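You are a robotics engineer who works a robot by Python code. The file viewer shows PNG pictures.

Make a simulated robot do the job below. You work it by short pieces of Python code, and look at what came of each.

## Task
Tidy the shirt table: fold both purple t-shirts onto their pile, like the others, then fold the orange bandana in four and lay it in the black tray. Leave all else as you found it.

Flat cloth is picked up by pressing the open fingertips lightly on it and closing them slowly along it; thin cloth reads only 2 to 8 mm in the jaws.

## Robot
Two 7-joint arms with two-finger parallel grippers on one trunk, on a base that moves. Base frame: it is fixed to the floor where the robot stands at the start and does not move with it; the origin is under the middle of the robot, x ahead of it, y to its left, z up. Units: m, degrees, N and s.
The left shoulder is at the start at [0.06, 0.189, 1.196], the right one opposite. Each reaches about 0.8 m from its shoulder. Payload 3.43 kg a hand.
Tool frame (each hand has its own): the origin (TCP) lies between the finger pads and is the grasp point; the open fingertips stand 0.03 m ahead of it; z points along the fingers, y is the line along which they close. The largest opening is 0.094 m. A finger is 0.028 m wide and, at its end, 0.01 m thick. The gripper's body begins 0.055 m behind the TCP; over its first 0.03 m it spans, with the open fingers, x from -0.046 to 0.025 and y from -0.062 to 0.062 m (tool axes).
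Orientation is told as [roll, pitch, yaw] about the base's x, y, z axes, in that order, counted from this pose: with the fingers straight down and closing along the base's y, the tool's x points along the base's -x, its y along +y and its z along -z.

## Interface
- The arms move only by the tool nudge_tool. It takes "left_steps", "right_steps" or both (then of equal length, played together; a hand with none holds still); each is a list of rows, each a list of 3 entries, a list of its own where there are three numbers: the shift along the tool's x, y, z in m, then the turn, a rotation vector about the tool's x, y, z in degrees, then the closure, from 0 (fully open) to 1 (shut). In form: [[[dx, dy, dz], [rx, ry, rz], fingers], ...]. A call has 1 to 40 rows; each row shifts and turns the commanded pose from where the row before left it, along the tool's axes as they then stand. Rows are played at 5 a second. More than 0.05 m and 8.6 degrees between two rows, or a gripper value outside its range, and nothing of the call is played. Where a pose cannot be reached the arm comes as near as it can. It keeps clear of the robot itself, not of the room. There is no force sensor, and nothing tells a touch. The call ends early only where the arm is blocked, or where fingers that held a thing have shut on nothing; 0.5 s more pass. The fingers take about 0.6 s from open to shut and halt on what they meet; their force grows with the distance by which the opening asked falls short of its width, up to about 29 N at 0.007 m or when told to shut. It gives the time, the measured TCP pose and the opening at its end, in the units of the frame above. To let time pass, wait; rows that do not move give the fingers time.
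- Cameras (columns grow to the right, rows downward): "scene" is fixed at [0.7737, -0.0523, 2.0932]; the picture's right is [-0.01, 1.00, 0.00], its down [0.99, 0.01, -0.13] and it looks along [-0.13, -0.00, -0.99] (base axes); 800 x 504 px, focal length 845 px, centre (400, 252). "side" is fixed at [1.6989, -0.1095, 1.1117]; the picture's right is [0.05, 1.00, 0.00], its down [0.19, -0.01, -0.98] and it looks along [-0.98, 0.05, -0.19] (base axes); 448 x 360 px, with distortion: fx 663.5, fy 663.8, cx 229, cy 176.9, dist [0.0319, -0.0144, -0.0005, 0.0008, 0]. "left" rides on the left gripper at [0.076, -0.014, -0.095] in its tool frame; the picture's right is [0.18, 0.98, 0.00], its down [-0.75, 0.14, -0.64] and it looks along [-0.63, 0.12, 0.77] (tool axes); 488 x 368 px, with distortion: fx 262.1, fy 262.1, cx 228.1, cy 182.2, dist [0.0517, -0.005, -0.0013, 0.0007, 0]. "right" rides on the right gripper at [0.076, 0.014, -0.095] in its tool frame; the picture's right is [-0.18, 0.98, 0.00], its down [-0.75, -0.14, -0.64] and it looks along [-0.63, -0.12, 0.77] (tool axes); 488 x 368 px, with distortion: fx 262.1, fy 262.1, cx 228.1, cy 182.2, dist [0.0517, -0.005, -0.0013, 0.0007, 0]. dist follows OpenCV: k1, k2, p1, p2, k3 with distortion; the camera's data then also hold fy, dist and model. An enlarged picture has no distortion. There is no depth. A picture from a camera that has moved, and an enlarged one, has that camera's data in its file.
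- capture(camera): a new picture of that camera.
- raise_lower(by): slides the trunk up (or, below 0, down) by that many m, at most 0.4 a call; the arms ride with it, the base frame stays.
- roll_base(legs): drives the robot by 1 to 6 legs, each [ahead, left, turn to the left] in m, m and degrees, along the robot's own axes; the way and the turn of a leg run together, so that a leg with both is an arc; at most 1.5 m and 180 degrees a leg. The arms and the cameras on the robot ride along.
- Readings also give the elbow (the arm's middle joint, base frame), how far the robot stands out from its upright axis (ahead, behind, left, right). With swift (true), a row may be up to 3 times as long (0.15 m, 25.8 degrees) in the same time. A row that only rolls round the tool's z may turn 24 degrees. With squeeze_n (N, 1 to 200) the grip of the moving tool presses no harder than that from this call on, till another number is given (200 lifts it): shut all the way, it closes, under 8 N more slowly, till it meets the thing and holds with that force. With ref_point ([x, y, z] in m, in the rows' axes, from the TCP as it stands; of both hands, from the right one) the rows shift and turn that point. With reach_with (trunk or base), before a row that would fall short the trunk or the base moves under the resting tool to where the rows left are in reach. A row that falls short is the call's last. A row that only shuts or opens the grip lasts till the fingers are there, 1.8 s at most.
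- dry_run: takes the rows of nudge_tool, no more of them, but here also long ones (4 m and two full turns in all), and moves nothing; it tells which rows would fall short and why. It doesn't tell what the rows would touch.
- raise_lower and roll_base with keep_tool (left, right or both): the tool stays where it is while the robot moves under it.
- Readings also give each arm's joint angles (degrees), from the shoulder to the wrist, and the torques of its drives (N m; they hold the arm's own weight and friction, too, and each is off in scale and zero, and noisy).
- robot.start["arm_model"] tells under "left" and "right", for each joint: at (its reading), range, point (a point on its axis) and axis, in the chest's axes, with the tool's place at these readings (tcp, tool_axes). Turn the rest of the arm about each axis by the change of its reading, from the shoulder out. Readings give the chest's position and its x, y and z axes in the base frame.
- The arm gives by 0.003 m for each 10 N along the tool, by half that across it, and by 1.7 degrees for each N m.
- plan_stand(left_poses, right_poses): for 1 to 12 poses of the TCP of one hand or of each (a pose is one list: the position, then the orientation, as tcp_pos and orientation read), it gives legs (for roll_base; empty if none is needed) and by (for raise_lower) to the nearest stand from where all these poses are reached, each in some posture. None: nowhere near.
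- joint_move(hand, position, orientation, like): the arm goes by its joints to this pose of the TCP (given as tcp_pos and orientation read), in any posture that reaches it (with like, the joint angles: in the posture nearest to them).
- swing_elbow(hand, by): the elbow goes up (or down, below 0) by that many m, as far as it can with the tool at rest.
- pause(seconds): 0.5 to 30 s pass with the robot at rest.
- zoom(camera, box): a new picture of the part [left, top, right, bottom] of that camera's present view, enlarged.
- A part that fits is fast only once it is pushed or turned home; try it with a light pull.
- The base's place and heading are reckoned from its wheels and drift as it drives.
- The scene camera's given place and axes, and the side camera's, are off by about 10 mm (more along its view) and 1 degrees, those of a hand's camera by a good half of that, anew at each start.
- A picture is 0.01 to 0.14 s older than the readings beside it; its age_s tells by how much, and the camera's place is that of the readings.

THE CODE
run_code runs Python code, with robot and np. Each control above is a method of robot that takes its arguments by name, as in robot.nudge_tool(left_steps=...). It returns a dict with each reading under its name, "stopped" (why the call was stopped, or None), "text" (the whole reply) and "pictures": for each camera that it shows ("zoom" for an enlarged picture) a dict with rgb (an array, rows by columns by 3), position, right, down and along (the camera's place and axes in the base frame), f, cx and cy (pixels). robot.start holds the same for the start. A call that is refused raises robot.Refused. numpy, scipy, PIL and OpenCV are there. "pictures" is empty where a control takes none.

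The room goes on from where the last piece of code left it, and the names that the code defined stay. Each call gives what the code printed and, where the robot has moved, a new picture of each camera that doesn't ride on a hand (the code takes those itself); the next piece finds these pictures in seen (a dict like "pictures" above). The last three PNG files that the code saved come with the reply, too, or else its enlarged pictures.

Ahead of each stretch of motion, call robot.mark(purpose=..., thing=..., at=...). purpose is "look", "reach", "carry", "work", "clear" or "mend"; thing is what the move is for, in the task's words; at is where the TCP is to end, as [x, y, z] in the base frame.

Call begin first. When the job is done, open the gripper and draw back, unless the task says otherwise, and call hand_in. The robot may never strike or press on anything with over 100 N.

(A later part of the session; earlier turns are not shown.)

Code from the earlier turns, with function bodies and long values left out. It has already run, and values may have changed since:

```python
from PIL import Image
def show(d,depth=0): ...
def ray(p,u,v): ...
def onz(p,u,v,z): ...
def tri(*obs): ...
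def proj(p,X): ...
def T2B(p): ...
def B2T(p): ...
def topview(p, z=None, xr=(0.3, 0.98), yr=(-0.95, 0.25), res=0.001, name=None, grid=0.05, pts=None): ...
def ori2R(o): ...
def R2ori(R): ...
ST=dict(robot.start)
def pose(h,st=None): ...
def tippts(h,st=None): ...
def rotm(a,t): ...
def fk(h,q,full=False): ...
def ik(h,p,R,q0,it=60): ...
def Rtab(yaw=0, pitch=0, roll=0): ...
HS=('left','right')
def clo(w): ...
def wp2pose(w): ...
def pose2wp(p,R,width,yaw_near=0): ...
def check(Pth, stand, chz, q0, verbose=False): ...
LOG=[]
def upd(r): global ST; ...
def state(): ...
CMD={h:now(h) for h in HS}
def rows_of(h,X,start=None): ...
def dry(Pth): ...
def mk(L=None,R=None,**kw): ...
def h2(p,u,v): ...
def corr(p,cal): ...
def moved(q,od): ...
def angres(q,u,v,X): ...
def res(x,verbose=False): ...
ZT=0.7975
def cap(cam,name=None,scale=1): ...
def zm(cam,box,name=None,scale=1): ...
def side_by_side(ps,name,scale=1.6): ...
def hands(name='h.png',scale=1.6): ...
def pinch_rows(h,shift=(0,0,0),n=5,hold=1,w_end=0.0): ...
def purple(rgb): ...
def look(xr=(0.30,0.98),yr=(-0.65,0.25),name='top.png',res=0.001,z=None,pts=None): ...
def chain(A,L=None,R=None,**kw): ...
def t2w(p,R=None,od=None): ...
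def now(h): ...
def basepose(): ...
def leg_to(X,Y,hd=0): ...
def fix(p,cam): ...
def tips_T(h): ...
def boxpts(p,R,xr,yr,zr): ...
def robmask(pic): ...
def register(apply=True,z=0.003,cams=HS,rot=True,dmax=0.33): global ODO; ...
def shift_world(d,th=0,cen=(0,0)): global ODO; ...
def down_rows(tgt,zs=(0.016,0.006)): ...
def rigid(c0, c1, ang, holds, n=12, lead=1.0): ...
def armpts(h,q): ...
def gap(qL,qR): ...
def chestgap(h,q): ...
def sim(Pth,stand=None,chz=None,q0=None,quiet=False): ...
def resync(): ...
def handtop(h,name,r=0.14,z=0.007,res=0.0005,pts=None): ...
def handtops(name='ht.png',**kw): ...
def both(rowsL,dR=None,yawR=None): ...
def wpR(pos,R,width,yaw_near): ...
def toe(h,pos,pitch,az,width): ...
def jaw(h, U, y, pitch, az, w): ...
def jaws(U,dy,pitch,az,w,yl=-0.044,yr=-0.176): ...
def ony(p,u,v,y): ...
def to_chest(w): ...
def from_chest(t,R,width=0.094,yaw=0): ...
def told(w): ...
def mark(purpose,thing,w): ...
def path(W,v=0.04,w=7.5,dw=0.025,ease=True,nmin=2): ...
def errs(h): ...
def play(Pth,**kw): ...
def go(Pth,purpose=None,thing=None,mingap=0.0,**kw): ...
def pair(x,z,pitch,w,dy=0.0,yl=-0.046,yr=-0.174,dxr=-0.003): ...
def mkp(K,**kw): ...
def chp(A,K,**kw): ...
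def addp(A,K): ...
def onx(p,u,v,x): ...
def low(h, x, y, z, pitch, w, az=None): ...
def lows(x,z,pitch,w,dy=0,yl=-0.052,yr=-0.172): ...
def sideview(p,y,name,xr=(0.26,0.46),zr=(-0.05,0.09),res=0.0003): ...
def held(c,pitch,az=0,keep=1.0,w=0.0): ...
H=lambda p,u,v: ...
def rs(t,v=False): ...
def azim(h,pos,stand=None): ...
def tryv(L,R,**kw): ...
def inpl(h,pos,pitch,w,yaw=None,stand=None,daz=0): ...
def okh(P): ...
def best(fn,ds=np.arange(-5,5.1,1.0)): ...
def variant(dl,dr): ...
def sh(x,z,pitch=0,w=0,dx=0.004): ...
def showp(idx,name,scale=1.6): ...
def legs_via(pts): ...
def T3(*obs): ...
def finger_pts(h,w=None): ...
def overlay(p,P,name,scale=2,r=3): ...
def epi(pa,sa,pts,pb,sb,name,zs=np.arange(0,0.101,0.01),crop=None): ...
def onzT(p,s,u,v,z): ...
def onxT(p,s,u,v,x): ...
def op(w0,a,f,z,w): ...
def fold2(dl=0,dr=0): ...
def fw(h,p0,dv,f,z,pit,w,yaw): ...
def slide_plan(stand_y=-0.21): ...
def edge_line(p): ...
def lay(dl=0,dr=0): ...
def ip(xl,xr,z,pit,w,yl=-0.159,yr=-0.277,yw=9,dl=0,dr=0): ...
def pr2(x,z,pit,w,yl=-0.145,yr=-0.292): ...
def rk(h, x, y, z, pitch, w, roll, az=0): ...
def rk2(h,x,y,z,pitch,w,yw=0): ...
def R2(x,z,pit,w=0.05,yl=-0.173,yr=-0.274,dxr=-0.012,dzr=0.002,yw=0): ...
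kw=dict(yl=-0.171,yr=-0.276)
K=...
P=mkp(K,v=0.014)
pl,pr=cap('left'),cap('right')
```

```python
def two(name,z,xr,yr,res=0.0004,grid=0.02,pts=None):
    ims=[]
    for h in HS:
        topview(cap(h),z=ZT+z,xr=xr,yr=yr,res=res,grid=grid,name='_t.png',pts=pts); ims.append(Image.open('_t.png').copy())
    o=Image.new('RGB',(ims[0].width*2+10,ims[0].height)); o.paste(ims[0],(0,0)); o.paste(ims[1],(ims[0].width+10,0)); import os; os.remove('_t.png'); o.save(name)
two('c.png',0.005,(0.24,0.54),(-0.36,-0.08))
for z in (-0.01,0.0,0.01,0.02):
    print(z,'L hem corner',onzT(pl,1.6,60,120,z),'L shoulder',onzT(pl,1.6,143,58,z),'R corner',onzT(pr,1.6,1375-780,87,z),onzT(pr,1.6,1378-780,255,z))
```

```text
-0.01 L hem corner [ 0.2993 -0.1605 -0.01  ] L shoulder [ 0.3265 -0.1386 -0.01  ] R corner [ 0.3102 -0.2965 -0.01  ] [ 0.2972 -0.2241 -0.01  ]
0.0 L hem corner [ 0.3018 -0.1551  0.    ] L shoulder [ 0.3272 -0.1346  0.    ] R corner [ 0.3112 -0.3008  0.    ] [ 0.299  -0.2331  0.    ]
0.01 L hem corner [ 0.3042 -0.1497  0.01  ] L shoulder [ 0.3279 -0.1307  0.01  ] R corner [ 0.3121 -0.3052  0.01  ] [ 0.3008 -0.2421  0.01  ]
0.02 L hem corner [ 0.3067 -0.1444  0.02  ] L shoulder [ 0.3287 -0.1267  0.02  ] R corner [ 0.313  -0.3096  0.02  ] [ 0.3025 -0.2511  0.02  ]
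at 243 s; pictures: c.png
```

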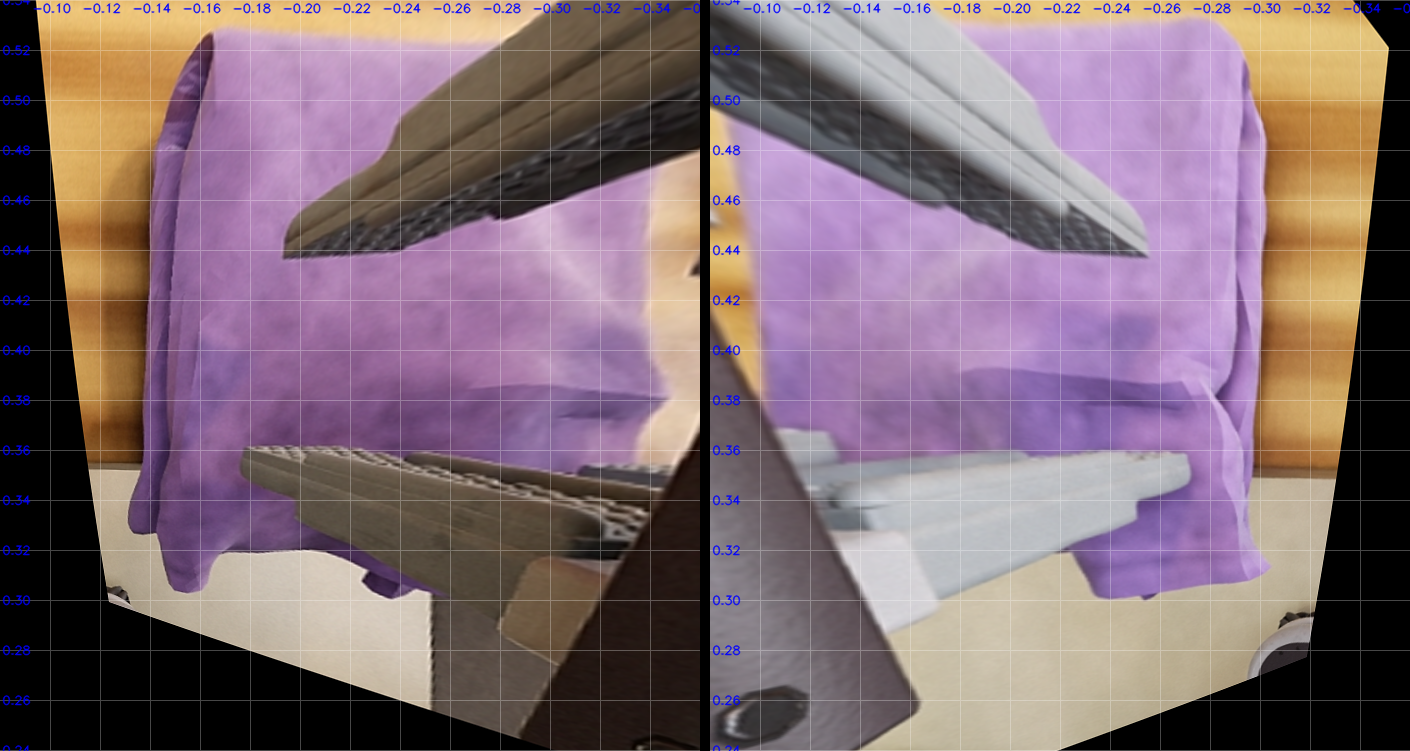

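```python
K=[R2(0.325,0.036,27,w=0.058,dzr=0.0,dxr=-0.004,yl=-0.166,yr=-0.28,yw=5),pr2(0.312,0.052,42,0.078,-0.152,-0.288),pr2(0.295,0.022,59,0.094,-0.142,-0.295),pr2(0.289,-0.012,72,0.094,-0.14,-0.297)]
P=mkp(K); 
for h in HS:
    for w in P[h]:
        R=Rtab(*w[3:6]); n=R[:,1]*np.sign(R[2,1]); print(np.round(w[:3]-n*(w[6]/2+0.005),3),np.round(w[:3]+n*(w[6]/2),3))
    print()
sim(P); print(dry(P)['text'][:300])
```

```text
[ 0.341 -0.169  0.037] [ 0.395 -0.17   0.059]
[ 0.32  -0.164  0.035] [ 0.378 -0.169  0.067]
[ 0.302 -0.155  0.031] [ 0.361 -0.166  0.071]
[ 0.286 -0.145  0.025] [ 0.345 -0.163  0.076]
[ 0.276 -0.138  0.014] [ 0.333 -0.159  0.078]
[ 0.27  -0.134 -0.007] [ 0.324 -0.153  0.071]
[ 0.27  -0.133 -0.028] [ 0.315 -0.149  0.058]
[ 0.272 -0.134 -0.051] [ 0.306 -0.146  0.042]
[ 0.274 -0.135 -0.061] [ 0.303 -0.145  0.033]

[ 0.336 -0.278  0.037] [ 0.39  -0.277  0.059]
[ 0.316 -0.282  0.035] [ 0.374 -0.276  0.067]
[ 0.298 -0.288  0.031] [ 0.357 -0.277  0.071]
[ 0.282 -0.296  0.025] [ 0.341 -0.278  0.076]
[ 0.272 -0.301  0.014] [ 0.329 -0.28   0.078]
[ 0.266 -0.303 -0.007] [ 0.32  -0.284  0.071]
[ 0.266 -0.304 -0.028] [ 0.311 -0.288  0.058]
[ 0.268 -0.303 -0.051] [ 0.302 -0.291  0.042]
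[ 0.27  -0.302 -0.061] [ 0.299 -0.292  0.033]

SIM n 9 ik {'left': 0.0002, 'right': 0.0002} arm gap [0.027 0.039 0.054 0.069 0.067 0.069 0.072 0.079 0.083] chest gap {'left': 0.03, 'right': 0.029}
DRY: every row is in reach
every row is in reach
at 243 s; pictures: scene, side
```

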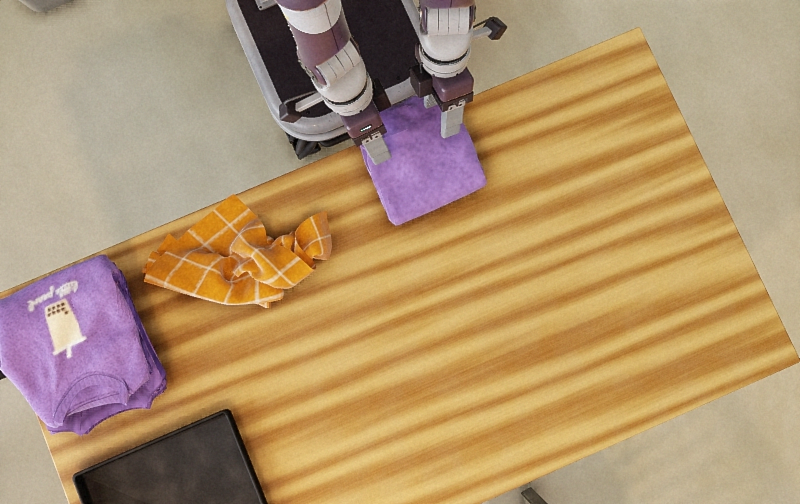

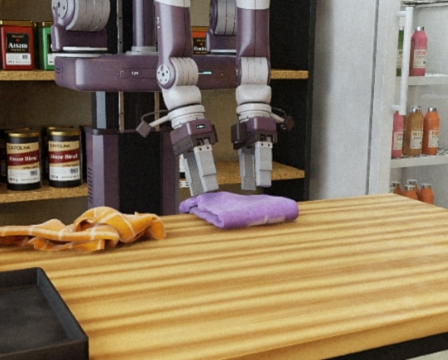

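```python
go(P,'reach','folded purple t-shirt 2')
hands('c.png')
Image.fromarray(np.hstack([sideview(cap('left'),-0.15,None,xr=(0.25,0.45),zr=(-0.08,0.07)),sideview(cap('right'),-0.29,None,xr=(0.25,0.45),zr=(-0.08,0.07))])).save('b.png')
sz=zm('scene',[335,60,505,230]); topview(sz,z=ZT+0.015,xr=(0.26,0.54),yr=(-0.36,-0.08),res=0.0004,name='a.png',grid=0.02);
```

```text
SIM n 9 ik {'left': 0.0002, 'right': 0.0002} arm gap [0.027 0.039 0.054 0.069 0.067 0.069 0.072 0.079 0.083] chest gap {'left': 0.03, 'right': 0.029}
DRY: every row is in reach
left cmd [   0.289   -0.14    -0.012 -138.094   64.059  -45.057    0.094] err mm [ 0.6 -0.1  0.2] deg 0.2 w 0.094 q [ -25   75   66   75    6 -108  -86] tau [-1.08, -14.02, -3.01, 1.29]
right cmd [  0.285  -0.297  -0.012 138.094  64.059  45.057   0.094] err mm [ 0.1 -0.3  0.1] deg 0.2 w 0.0917 q [ -22   73   70   72    2 -107  -89] tau [-1.33, -11.31, -2.25, 0.41]
at 245 s; pictures: scene, side, c.png, b.png, a.png
```

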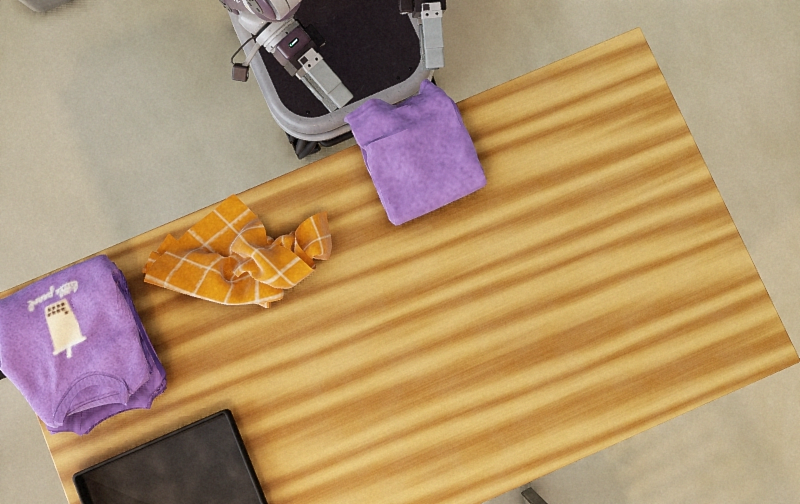

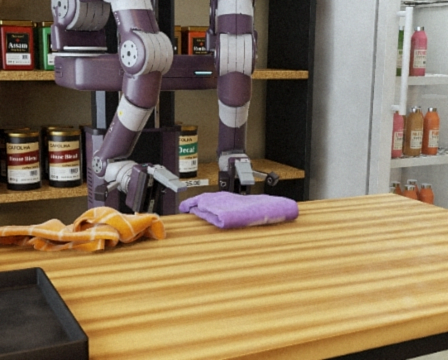

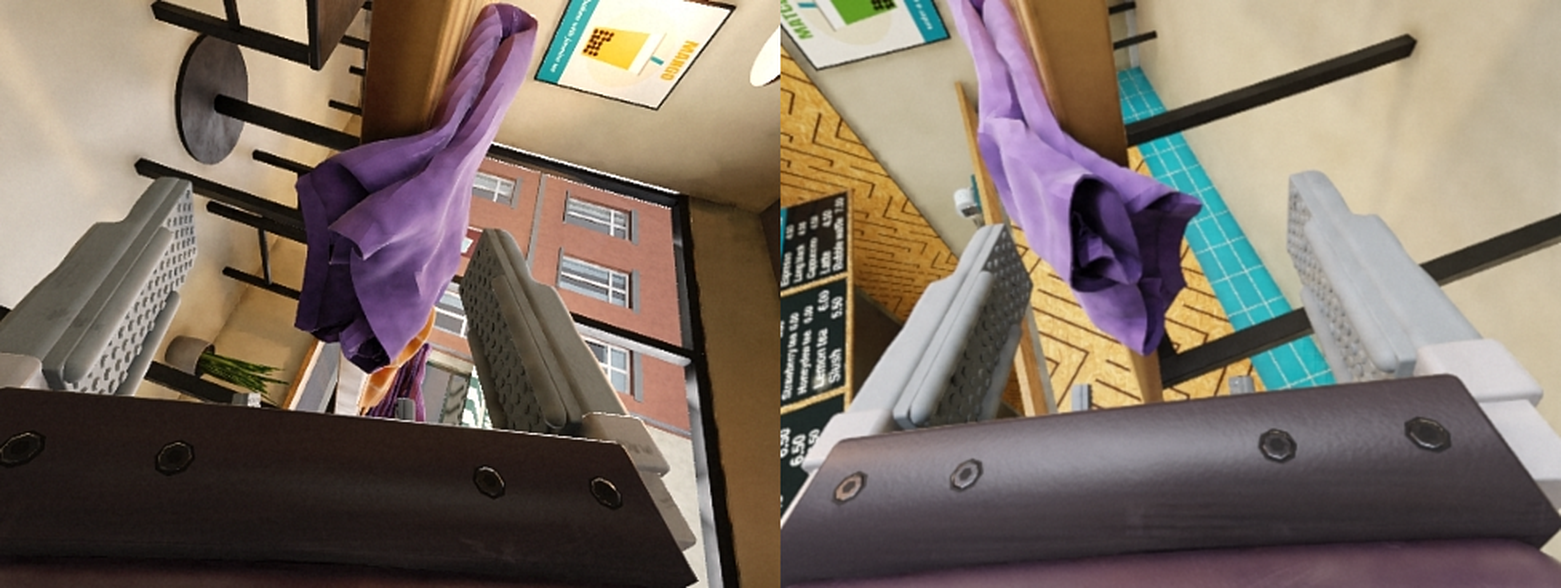

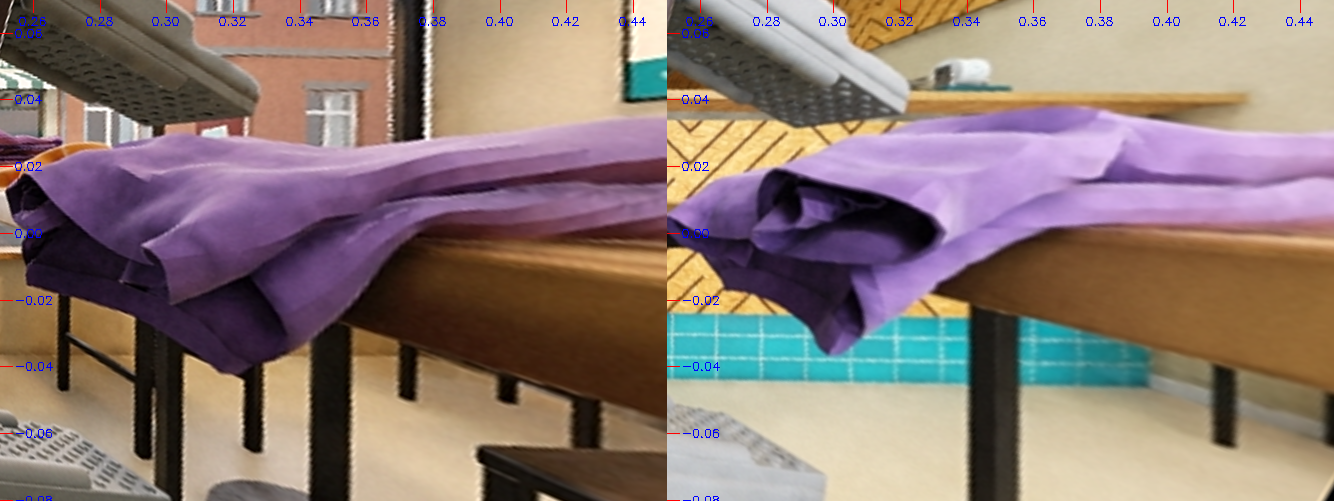

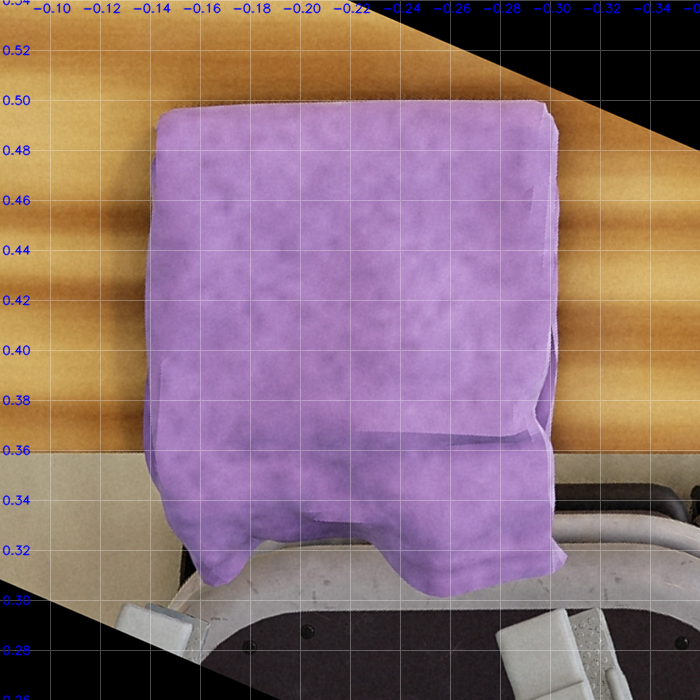

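```python
Y=dict(yl=-0.158,yr=-0.283)
Pth=mkp([lows(0.30,-0.056,78,0.094,0.012,**Y),lows(0.343,-0.053,82,0.094,0,**Y)],v=0.03)
Pth=addp(Pth,[lows(0.343,-0.042,82,0.094,**Y),lows(0.342,-0.028,82,0.094,**Y),lows(0.342,-0.015,82,0.092,**Y),lows(0.344,-0.003,82,0.08,**Y)])
r=go(Pth,'reach','folded purple t-shirt 2')
hands('c.png')
Image.fromarray(np.hstack([sideview(cap('left'),-0.143,None,xr=(0.25,0.45),zr=(-0.06,0.09)),sideview(cap('right'),-0.30,None,xr=(0.25,0.45),zr=(-0.06,0.09))])).save('b.png')
sz=zm('scene',[335,60,505,230]); topview(sz,z=ZT+0.02,xr=(0.26,0.54),yr=(-0.36,-0.08),res=0.0004,name='a.png',grid=0.02);
```

```text
SIM n 8 ik {'left': 0.0003, 'right': 0.0003} arm gap [0.086 0.091 0.093 0.088 0.088 0.088 0.088 0.089] chest gap {'left': 0.041, 'right': 0.041}
DRY: every row is in reach
left cmd [   0.349   -0.16     0.037 -157.992   69.442  -66.651    0.08 ] err mm [-0.2 -0.4  0.2] deg 0.2 w 0.08 q [ -22   64   72   68    4 -106  -88] tau [-1.35, -14.26, -5.09, -0.59]
right cmd [  0.349  -0.281   0.037 157.992  69.442  66.651   0.08 ] err mm [ 0.2 -0.4  0.1] deg 0.1 w 0.0797 q [ -19   63   73   67   -1 -106  -90] tau [-1.04, -13.14, -4.42, -0.47]
at 248 s; pictures: scene, side, c.png, b.png, a.png
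```

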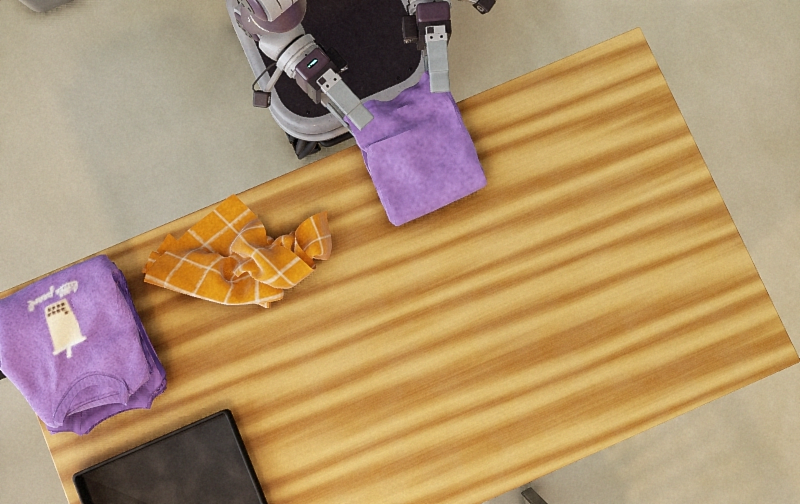

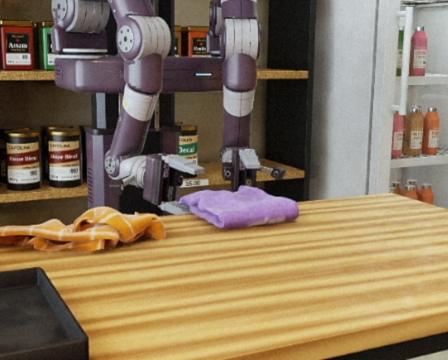

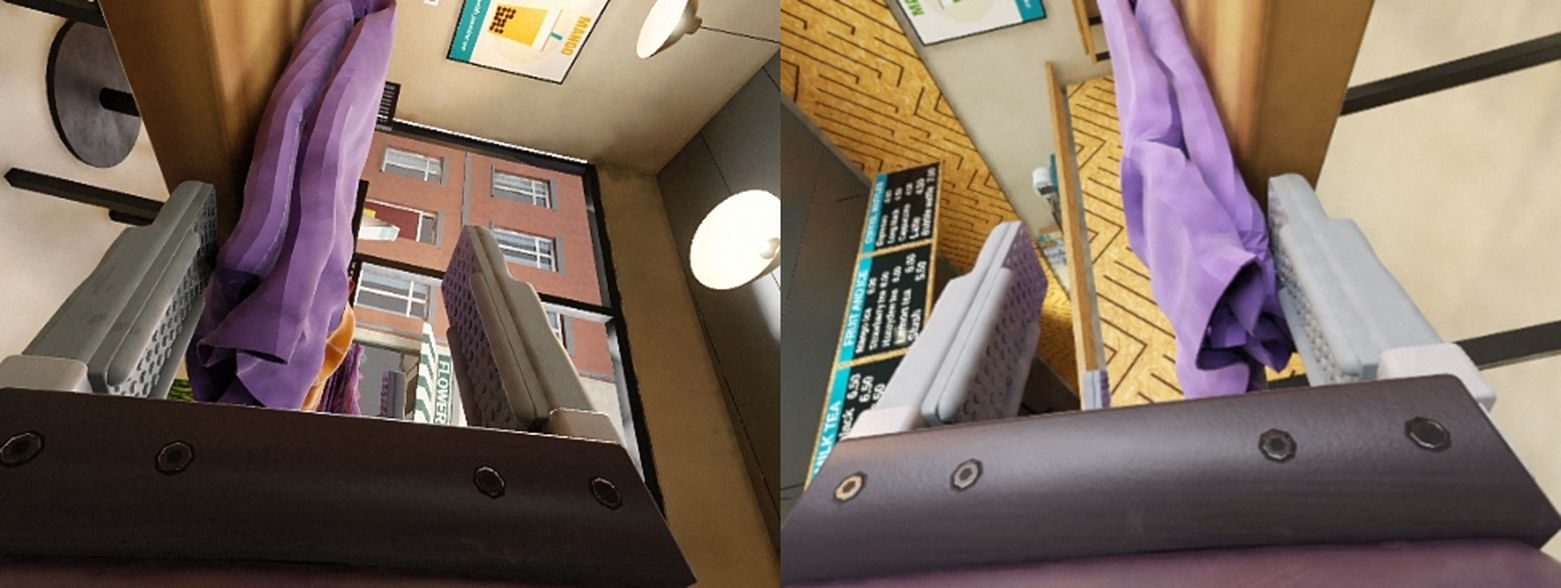

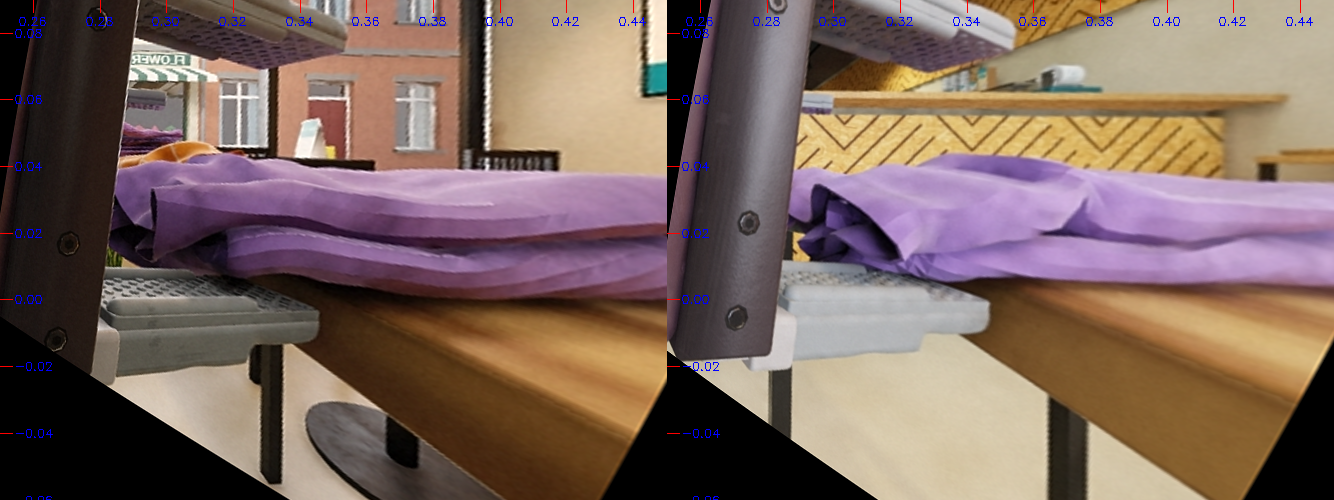

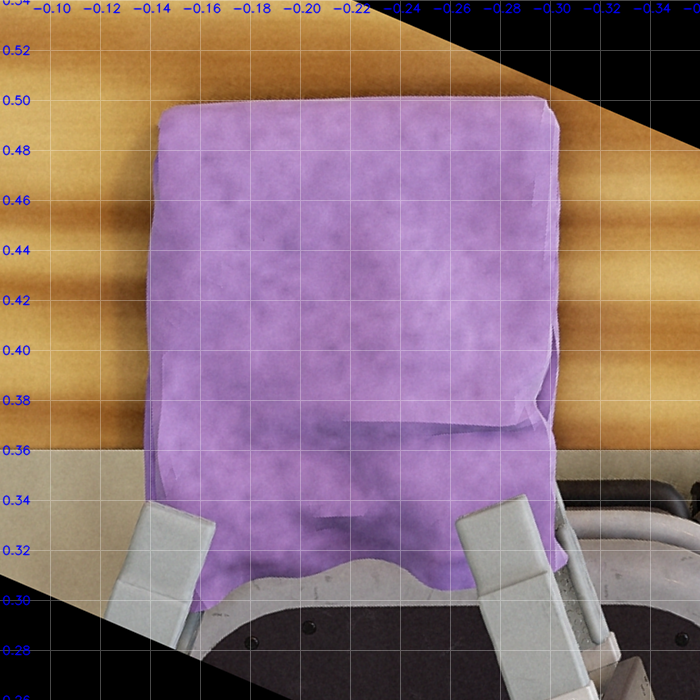

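```python
XL=[low('left',x,y,z,82,w) for x,y,z,w in ((0.345,-0.160,-0.003,0.064),(0.345,-0.162,-0.002,0.048),(0.345,-0.163,0.000,0.036),(0.345,-0.163,0.002,0.024),(0.345,-0.163,0.003,0.013))]
XR=[low('right',x,y,z,82,w) for x,y,z,w in ((0.345,-0.282,-0.003,0.064),(0.345,-0.281,-0.002,0.048),(0.345,-0.281,0.000,0.036),(0.345,-0.281,0.002,0.024),(0.345,-0.281,0.003,0.013))]
for X in (XL,XR):
    x=X[-1].copy(); x[6]=0; X+= [x,x]
r=go({'left':np.array(XL),'right':np.array(XR)},'reach','folded purple t-shirt 2')
Image.fromarray(np.hstack([sideview(cap('left'),-0.143,None,xr=(0.25,0.45),zr=(-0.06,0.09)),sideview(cap('right'),-0.30,None,xr=(0.25,0.45),zr=(-0.06,0.09))])).save('b.png')
sz=zm('scene',[335,60,505,230]); topview(sz,z=ZT+0.02,xr=(0.26,0.54),yr=(-0.36,-0.08),res=0.0004,name='a.png',grid=0.02)
zP=zm('scene',[0,240,200,470]); topview(zP,z=ZT+0.085,xr=(0.33,0.68),yr=(-0.95,-0.62),res=0.0005,name='c.png',grid=0.02);
```

```text
SIM n 7 ik {'left': 0.0002, 'right': 0.0002} arm gap [0.086 0.084 0.084 0.084 0.085 0.085 0.085] chest gap {'left': 0.057, 'right': 0.061}
DRY: every row is in reach
left cmd [   0.346   -0.163    0.009 -157.992   69.442  -66.651    0.   ] err mm [0.4 0.1 0.2] deg 0.3 w 0.0088 q [ -24   71   70   62    6 -105  -88] tau [-1.28, -14.97, -4.36, -0.17]
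right cmd [  0.346  -0.281   0.009 157.992  69.442  66.651   0.   ] err mm [0.  0.1 0.3] deg 0.4 w 0.0091 q [ -19   71   71   61    0 -106  -90] tau [-0.8, -12.96, -3.48, -0.18]
at 250 s; pictures: scene, side, b.png, a.png, c.png
```

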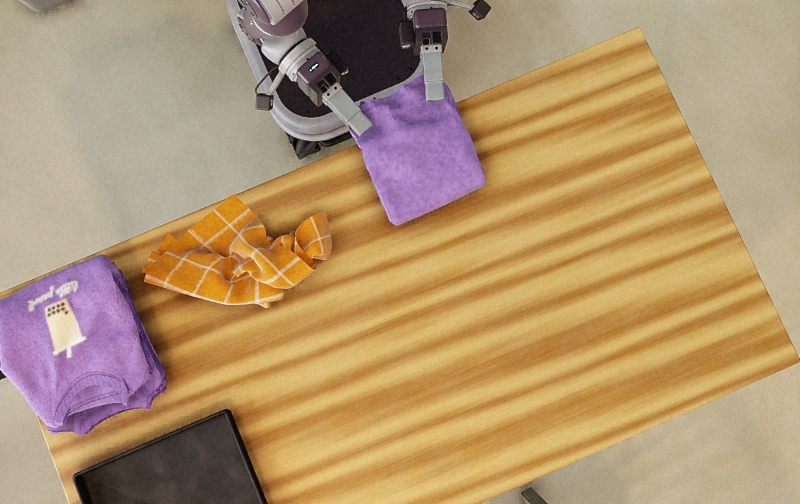

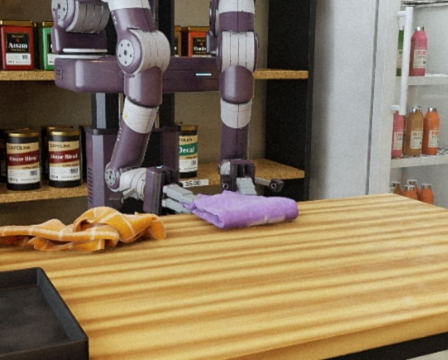

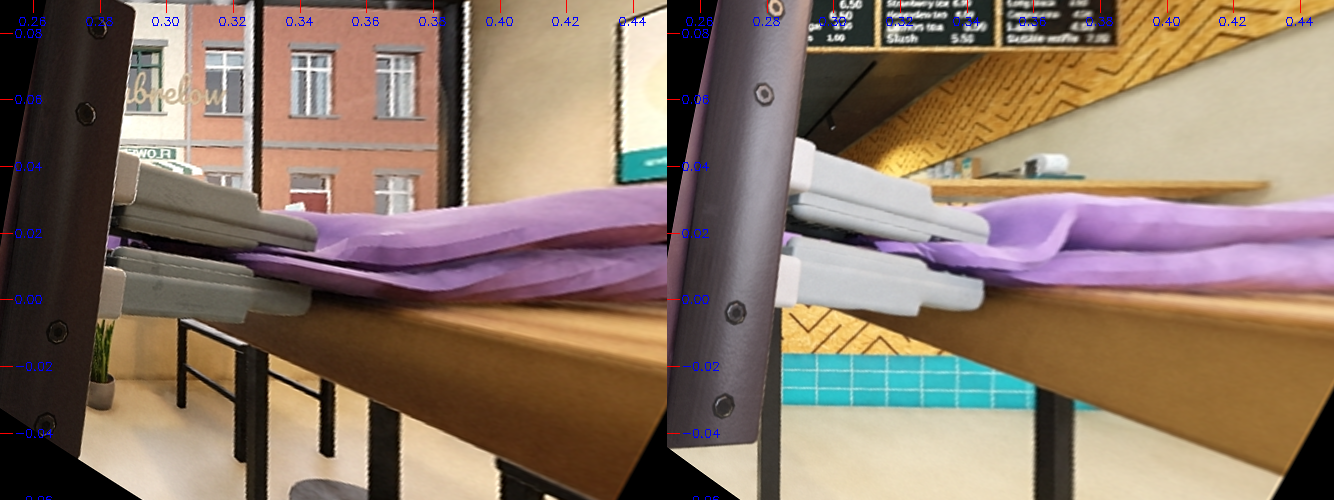

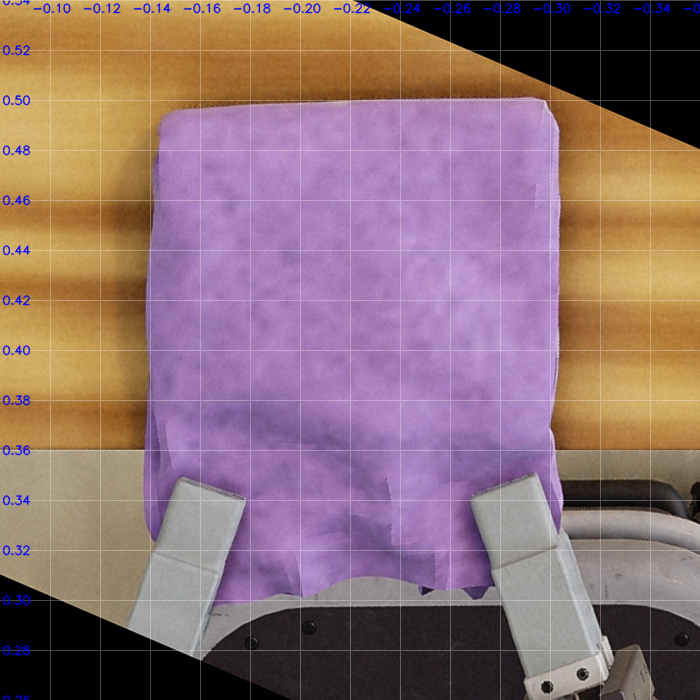

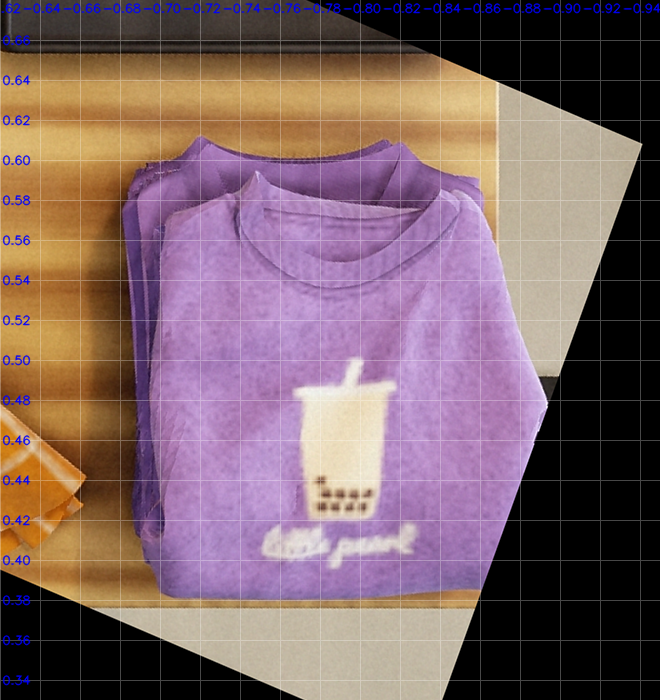

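```python
G0={h:CMD[h].copy() for h in HS}; GC=(G0['left'][:3]+G0['right'][:3])/2; print(GC)
yc=GC[1]
K=[held((0.358,yc,0.065),68),held((0.35,yc,0.17),45),held((0.30,yc,0.27),27),held((0.268,yc,0.298),18)]
P1=mkp(K,v=0.03); o,g,cg=sim(P1); print(dry(P1)['text'][:300]); print(np.round(o['left'][1]).astype(int))
YP=-0.787
K2=[held((0.409,YP,0.298),18),held((0.40,YP,0.275),6),held((0.407,YP,0.247),-5),held((0.464,YP,0.228),-16),held((0.517,YP,0.178),-24),held((0.54,YP,0.115),-30),held((0.565,YP,0.13),-25),held((0.605,YP,0.145),-12)]
P2=path({'left':[k[0] for k in K2],'right':[k[1] for k in K2]}); o2,g,cg=sim(P2,stand=(0.07,-0.778,0),q0={h:o[h][1][-1] for h in HS}); print(np.round(o2['left'][1]).astype(int),np.round(o2['left'][0],4),np.round(g,3))
```

```text
[ 0.3459 -0.222   0.0094]
SIM n 13 ik {'left': 0.0003, 'right': 0.0003} arm gap [0.085 0.085 0.085 0.085 0.085 0.085 0.085 0.085 0.084 0.085 0.085 0.085
 0.085] chest gap {'left': 0.055, 'right': 0.055}
DRY: every row is in reach
every row is in reach
[[ -23   65   71   68    5 -102  -87]
 [ -22   52   71   78    2  -95  -86]
 [ -20   41   70   89    0  -88  -84]
 [ -19   31   67   99   -1  -79  -83]
 [ -18   23   63  107   -3  -69  -81]
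 [ -17   15   57  114   -6  -58  -78]
 [ -17    9   50  120   -9  -46  -74]
 [ -16    4   44  124  -14  -36  -69]
 [ -16    0   38  129  -20  -26  -61]
 [ -16   -1   28  134  -33  -18  -47]
 [ -16    6    6  145  -59  -13  -19]
 [ -16    3    2  145 -116  -14   39]
 [ -16    2    0  145 -131  -17   55]]
SIM n 13 ik {'left': 0.0001, 'right': 0.0001} arm gap [0.085 0.085 0.085 0.085 0.085 0.085 0.085 0.085 0.085 0.085 0.085 0.085
 0.085] chest gap {'left': 0.063, 'right': 0.063}
[[ -16    4   -1  144 -135  -21   60]
 [ -15    9   -2  141 -140  -26   66]
 [ -13   16   -2  136 -143  -32   68]
 [ -12   23   -2  129 -146  -38   72]
 [ -10   32   -4  118 -151  -47   77]
 [  -9   41   -6  107 -154  -55   81]
 [  -8   51   -7   96 -155  -61   83]
 [  -7   60   -8   86 -156  -67   85]
 [  -7   68   -8   78 -156  -70   86]
 [  -7   76  -10   68 -157  -75   87]
 [  -7   73  -11   68 -157  -71   86]
 [  -7   70  -11   71 -157  -65   84]
 [  -7   69  -11   73 -157  -61   83]] [0.0001 0.     0.     0.     0.0001 0.0001 0.0001 0.0001 0.0001 0.0001
 0.     0.     0.    ] [0.085 0.085 0.085 0.085 0.085 0.085 0.085 0.085 0.085 0.085 0.085 0.085
 0.085]
at 250 s; pictures: scene, side
```

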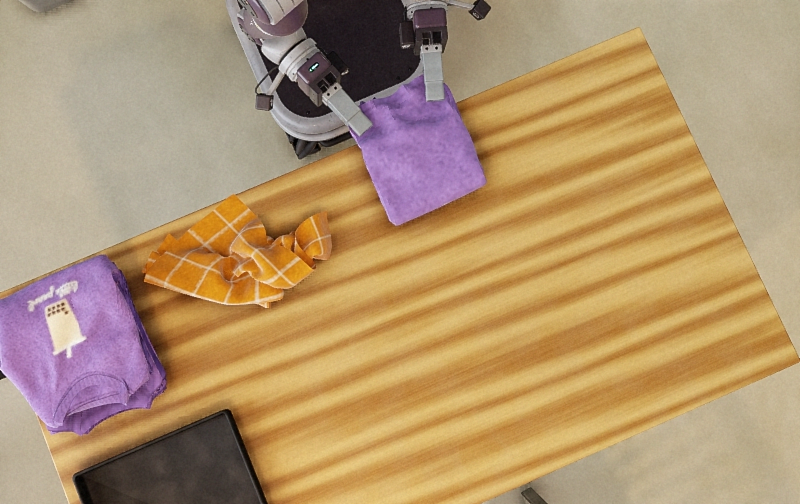

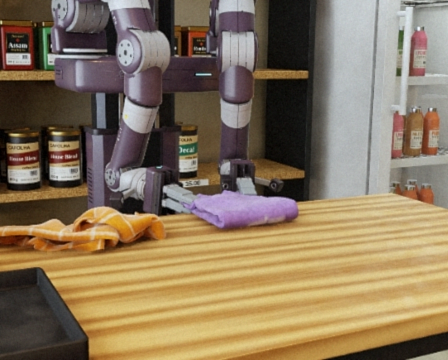

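```python
for i,l in enumerate(LOG):
    if 'left_joint angles' in l and 40<l.get('time',l.get('t',0))<130: 
        print(i,round(l.get('time',l.get('t',0)),1),np.round(l['left_joint angles']).astype(int),np.round(l['right_joint angles']).astype(int),np.round(l['left_tcp_pos'],2) if 'left_tcp_pos' in l else '',l.get('stopped'))
print([j['range'] for j in robot.start['arm_model']['left']['joints']] if 'joints' in robot.start['arm_model']['left'] else robot.start['arm_model']['left'].keys())
print(LOG[-1].keys())
```

```text
15 42.1 [-14  56  14 106   2   3 -46] [  -9   71    2   78    0   28 -112] [0.55 0.22 0.83] None
16 46.0 [-51  42  38 116   3 -16  44] [ -24   66    4   89   -1   20 -150] [0.42 0.06 0.83] stopped in row 13 (right hand): the arm was blocked; the commanded pose is now the measured one
17 46.8 [-51  42  38 116   3 -16  44] [ -24   66    4   88   -1   21 -150] [0.42 0.06 0.83] None
18 51.1 [-17  56  13  83   0  28 -79] [-14  58   5  91   0  25 -70] [0.66 0.22 0.88] None
19 52.5 [-17  64  14  77   0  26 -75] [-14  67   6  84   0  24 -73] [0.66 0.22 0.83] None
20 53.8 [-17  62  15  80   0  23 -75] [-15  65   7  87   0  20 -72] [0.65 0.22 0.83] None
21 56.0 [-25   8  55  98 -47   9 -22] [-24   8  54  99 -50   8 -14] [0.56 0.18 0.95] None
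22 58.0 [-25   7  56  97 -47   8 -22] [-24   8  54  99 -50   8 -14] [0.39 0.11 0.95] None
23 59.5 [-25  10  93  60 -61   7  -8] [-25  10  91  63 -70   6   8] [0.37 0.11 0.84] None
24 62.1 [ -36    2   96   78 -139   23   82] [ -37    2   96   79 -140   22   89] [0.32 0.09 0.85] None
25 64.6 [ -25   16   84   69 -137   15   68] [ -26   16   83   69 -137   16   75] [0.32 0.09 0.85] None
26 70.5 [-17   7  88  92  -3 -41 -90] [ -27   -1   96   85 -164   35   84] [0.25 0.09 0.84] stopped in row 11 (right hand): the arm was blocked (arm near the robot's body); the commanded pose is now the measured one
27 73.9 [-17   9  88  90  -3 -42 -90] [-26   7  96  86  10 -47 -87] [0.25 0.09 0.84] None
28 75.9 [-16  25  72  74  -3 -21 -89] [-18  28  66  78  -1 -22 -90] [0.35 0.11 0.84] None
29 77.1 [-15  28  69  70  -6 -18 -87] [-16  31  64  74  -4 -20 -88] [0.37 0.12 0.84] None
30 80.1 [ -17   60   86   62   -1 -100  -91] [-22  55  96  52   3 -96 -89] [0.25 0.09 0.8 ] None
31 82.7 [ -20   58   83   58    2 -100  -89] [ -22   58   84   56    3 -100  -89] [0.31 0.09 0.84] None
32 85.2 [ -21   68   80   51    3 -101  -89] [-22  67  80  50   3 -99 -89] [0.3  0.08 0.81] None
33 87.9 [-14   1  15 142 -70 -13 -10] [-15   4  13 141 -63 -13 -17] [0.26 0.07 1.08] None
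34 92.5 [-14   1  15 142 -69 -13 -11] [-15   4  13 141 -63 -13 -16] [ 0.67 -0.5   1.08] None
35 96.1 [  -7   75  -11   77 -156  -62   82] [  -5   76  -12   78 -156  -62   81] [ 0.8  -0.46  0.91] None
36 98.1 [  -7   68  -12   82 -155  -49   77] [  -5   69  -12   83 -154  -48   76] [ 0.86 -0.43  0.94] None
37 101.5 [-13 -15  40 146   6 -28 -93] [-10 -16  40 146  -1 -28 -89] [ 0.62 -0.45  1.05] None
38 105.1 [-17  43  21  84   0  32 -74] [-15  44  18  85   0  33 -74] [ 0.8  -0.46  0.94] None
39 106.2 [-17  48  22  80   0  29 -74] [-15  50  19  82   0  30 -74] [ 0.8  -0.46  0.9 ] None
40 107.8 [-18  45  24  84   0  26 -73] [-15  46  21  86   0  27 -74] [ 0.79 -0.46  0.9 ] None
41 110.3 [-34  -3  31 132  -1  20 -56] [-32  -2  28 134   0  20 -57] [ 0.59 -0.55  1.03] None
42 111.9 [-34  -3  31 132  -1  20 -56] [-32  -2  28 134   0  20 -57] [ 0.54 -0.57  1.03] None
43 114.1 [-18  19  14  94   0  52 -73] [-16  20  12  96   0  52 -73] [ 0.72 -0.49  1.12] None
44 117.8 [-16  47  21  78   0  35 -75] [-14  48  19  79   0  34 -75] [ 0.77 -0.47  0.92] None
45 119.8 [-15  58  16  66   0  40 -76] [-13  58  15  68   1  40 -77] [ 0.81 -0.46  0.9 ] None
46 122.1 [-10  34  21  87   0  38 -81] [ -8  33  20  90   0  36 -81] [ 0.74 -0.43  0.99] None
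47 125.4 [-10  34  21  87   0  38 -81] [ -8  33  20  90   0  36 -81] [ 0.78 -0.07  0.99] None
48 126.9 [-10  34  21  87   0  38 -81] [-16  62  11  59  -2  43 -98] [ 0.78 -0.07  0.99] None
49 128.4 [-10  34  21  87   0  38 -81] [-16  68  12  55  -2  40 -98] [ 0.78 -0.07  0.99] None
50 129.4 [-10  34  21  87   0  38 -81] [-16  71  11  53  -2  40 -98] [ 0.78 -0.07  0.99] None
dict_keys(['at', 'range', 'point', 'axis', 'slides', 'tcp', 'tool_axes'])
dict_keys(['stopped', 'time', 'left_tcp_pos', 'left_orientation', 'left_width', 'left_joint angles', 'left_joint torques', 'left_elbow', 'right_tcp_pos', 'right_orientation', 'right_width', 'right_joint angles', 'right_joint torques', 'right_elbow', "left joints allow a turn about the tool's z of", "right joints allow a turn about the tool's z of", 'trunk travel left (down, up)', 'robot x, y, heading', 'stands out', 'chest position', 'chest axes'])
at 250 s; pictures: none, as the robot has not moved
```

```python
for k1,k2,k3 in ((0.45,0.35,0.7),(0.35,0.25,0.6),(0.5,0.45,0.8)):
    K=[held((0.358,yc,0.065),68),held((0.35,yc,0.17),45,keep=0.75),held((0.30,yc,0.27),27,keep=k1),held((0.268,yc,0.298),16,keep=k2)]
    P1=mkp(K,v=0.03); o,g,cg=sim(P1); print(dry(P1)['text'][:30]); print(np.round(o['left'][1][-6:,4:6]).astype(int).T,np.round(o['right'][1][-6:,4:6]).astype(int).T)
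    K2=[held((0.409,YP,0.298),16,keep=k2),held((0.40,YP,0.275),6,keep=k2),held((0.407,YP,0.247),-5,keep=(k2+k3)/2),held((0.464,YP,0.228),-16,keep=k3),held((0.517,YP,0.178),-24,keep=k3),held((0.54,YP,0.115),-30,keep=k3),held((0.565,YP,0.13),-25,keep=k3),held((0.605,YP,0.145),-12,keep=k3)]
    P2=path({'left':[k[0] for k in K2],'right':[k[1] for k in K2]}); o2,g,cg=sim(P2,stand=(0.07,-0.778,0),q0={h:o[h][1][-1] for h in HS}); print(np.round(o2['left'][1][:,4:]).astype(int).T)
print(robot.start['arm_model']['left']['range'])
```

```text
SIM n 13 ik {'left': 0.0396, 'right': 0.0004} arm gap [0.085 0.086 0.084 0.08  0.075 0.069 0.063 0.057 0.051 0.045 0.039 0.036
 0.036] chest gap {'left': 0.053, 'right': 0.052}
DRY: left hand would fall short: row 12, 13 (row 12: joint 4 at its end (1 is at the shoulder); short by 0.025 m and 7.0 degrees; another posture of the arm reaches the last pose; with reach_with the robot looks for a place from which the rows are in reach)
right hand would fall short: row 12, 13 (row 12: joint 4 at its end (1 is at the shoulder); short by 0.025 m and 7.0 degrees; another posture of the arm reaches the last pose; with reach_with the robot looks for a place from which the rows are in reach)
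left hand would fall short: ro
[[  5   9  22  84 107 109]
 [-32 -21 -11  -4  -6  -7]] [[ -1   2  10  65  -3   0]
 [-32 -21 -10  -2  14  20]]
SIM n 12 ik {'left': 0.047, 'right': 0.0444} arm gap [0.038 0.033 0.042 0.052 0.059 0.061 0.062 0.063 0.064 0.063 0.062 0.061] chest gap {'left': 0.061, 'right': 0.06}
[[ 109    9   17   21   21   21   21   21   21   20   19   18]
 [  -5   28   33   42   52   53   53   53   53   53   53   53]
 [-170  -76  -86  -91  -92  -93  -93  -93  -93  -92  -92  -92]]
SIM n 13 ik {'left': 0.0401, 'right': 0.0414} arm gap [0.085 0.086 0.084 0.08  0.075 0.069 0.062 0.055 0.047 0.038 0.03  0.025
 0.021] chest gap {'left': 0.052, 'right': 0.052}
DRY: left hand would fall short: row 11, 12, 13 (row 11: joint 4 at its end (1 is at the shoulder); short by 0.005 m and 1.0 degrees; another posture of the arm reaches the last pose; with reach_with the robot looks for a place from which the rows are in reach)
right hand would fall short: row 11, 12, 13 (row 11: joint 4 at its end (1 is at the shoulder); short by 0.004 m and 1.0 degrees; another posture of the arm reaches the last pose; with reach_with the robot looks for a place from which the rows are in reach)
left hand would fall short: ro
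[[  6  14  32  97 109 111]
 [-32 -21 -12  -7  -9 -10]] [[  1   6  21  93 105 107]
 [-32 -21 -11  -5  -6  -7]]
SIM n 12 ik {'left': 0.0601, 'right': 0.0604} arm gap [0.021 0.031 0.034 0.044 0.051 0.054 0.055 0.057 0.058 0.057 0.055 0.054] chest gap {'left': 0.061, 'right': 0.06}
[[ 112  109   14   18   18   19   19   19   20   18   17   16]
 [  -8   -3   34   42   52   53   53   53   53   53   53   53]
 [-170 -170  -81  -88  -90  -90  -91  -91  -91  -90  -90  -90]]
SIM n 13 ik {'left': 0.0003, 'right': 0.0003} arm gap [0.085 0.086 0.084 0.08  0.074 0.068 0.063 0.058 0.053 0.048 0.043 0.04
 0.04 ] chest gap {'left': 0.053, 'right': 0.047}
DRY: left hand would fall short: row 12, 13 (row 12: joint 4 at its end (1 is at the shoulder); short by 0.025 m and 7.0 degrees; another posture of the arm reaches the last pose; with reach_with the robot looks for a place from which the rows are in reach)
left hand would fall short: ro
[[  4   8  17  65  -1   3]
 [-32 -21 -11  -3  13  19]] [[ -1   0   4  -8   4   6]
 [-32 -21 -10   3  16  22]]
SIM n 12 ik {'left': 0.0442, 'right': 0.0442} arm gap [0.038 0.041 0.05  0.06  0.068 0.069 0.069 0.07  0.071 0.07  0.069 0.069] chest gap {'left': 0.063, 'right': 0.055}
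[[  6  14  21  23  23  23  23  23  23  22  21  21]
 [ 22  28  33  42  52  53  53  53  53  53  53  53]
 [-73 -81 -91 -95 -95 -95 -95 -95 -95 -94 -95 -95]]
[[-129.0, 129.0], [-18.0, 155.0], [-26.0, 95.0], [2.0, 147.0], [-164.0, 164.0], [-115.0, 55.0], [-172.0, 172.0]]
at 250 s; pictures: scene, side
```

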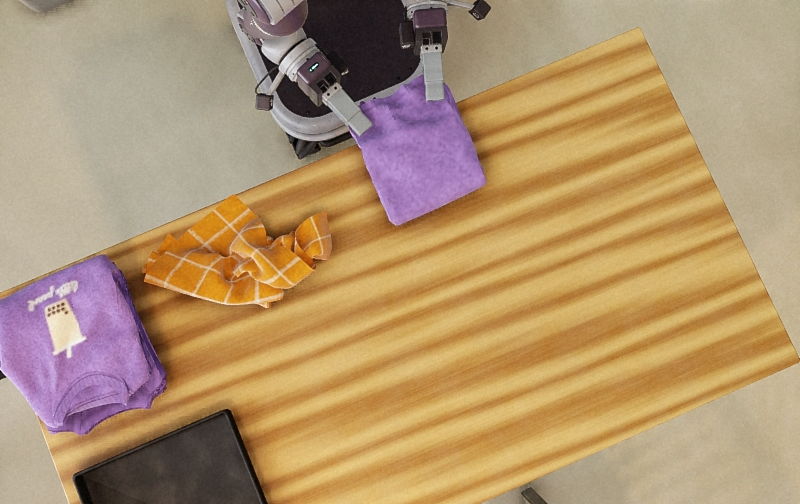

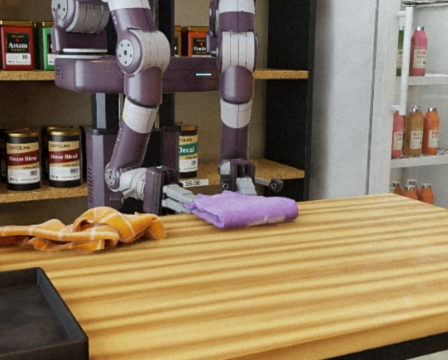

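```python
K=[held((0.358,yc,0.065),68),held((0.35,yc,0.17),45),held((0.305,yc,0.265),28),held((0.276,yc,0.294),20)]
P1=mkp(K,v=0.03); robot.mark(purpose='carry',thing='folded purple t-shirt 2',at=told(held((0.54,YP,0.115),-26)[0])[0])
r=go(P1)
hands('c.png'); b=zm('side',[120,20,360,260],'b.png',1.2); print([ST[h+'_width'] for h in HS])
```

```text
SIM n 12 ik {'left': 0.0002, 'right': 0.0003} arm gap [0.085 0.085 0.085 0.085 0.085 0.085 0.085 0.084 0.085 0.085 0.085 0.085] chest gap {'left': 0.059, 'right': 0.06}
DRY: every row is in reach
left cmd [  0.276  -0.163   0.294 -99.273  18.463 -19.87    0.   ] err mm [1.4 0.  0.3] deg 0.3 w 0.0086 q [ -16    4   -4  148 -121  -15   44] tau [-1.26, -7.73, -8.08, -5.61]
right cmd [ 0.276 -0.281  0.294 99.273 18.463 19.87   0.   ] err mm [-0.7 -0.4 -0.2] deg 0.1 w 0.0086 q [ -13    4   -3  148 -120  -16   40] tau [-0.72, -7.41, -7.89, -3.51]
[0.0086, 0.0086]
at 255 s; pictures: scene, side, c.png, b.png
```

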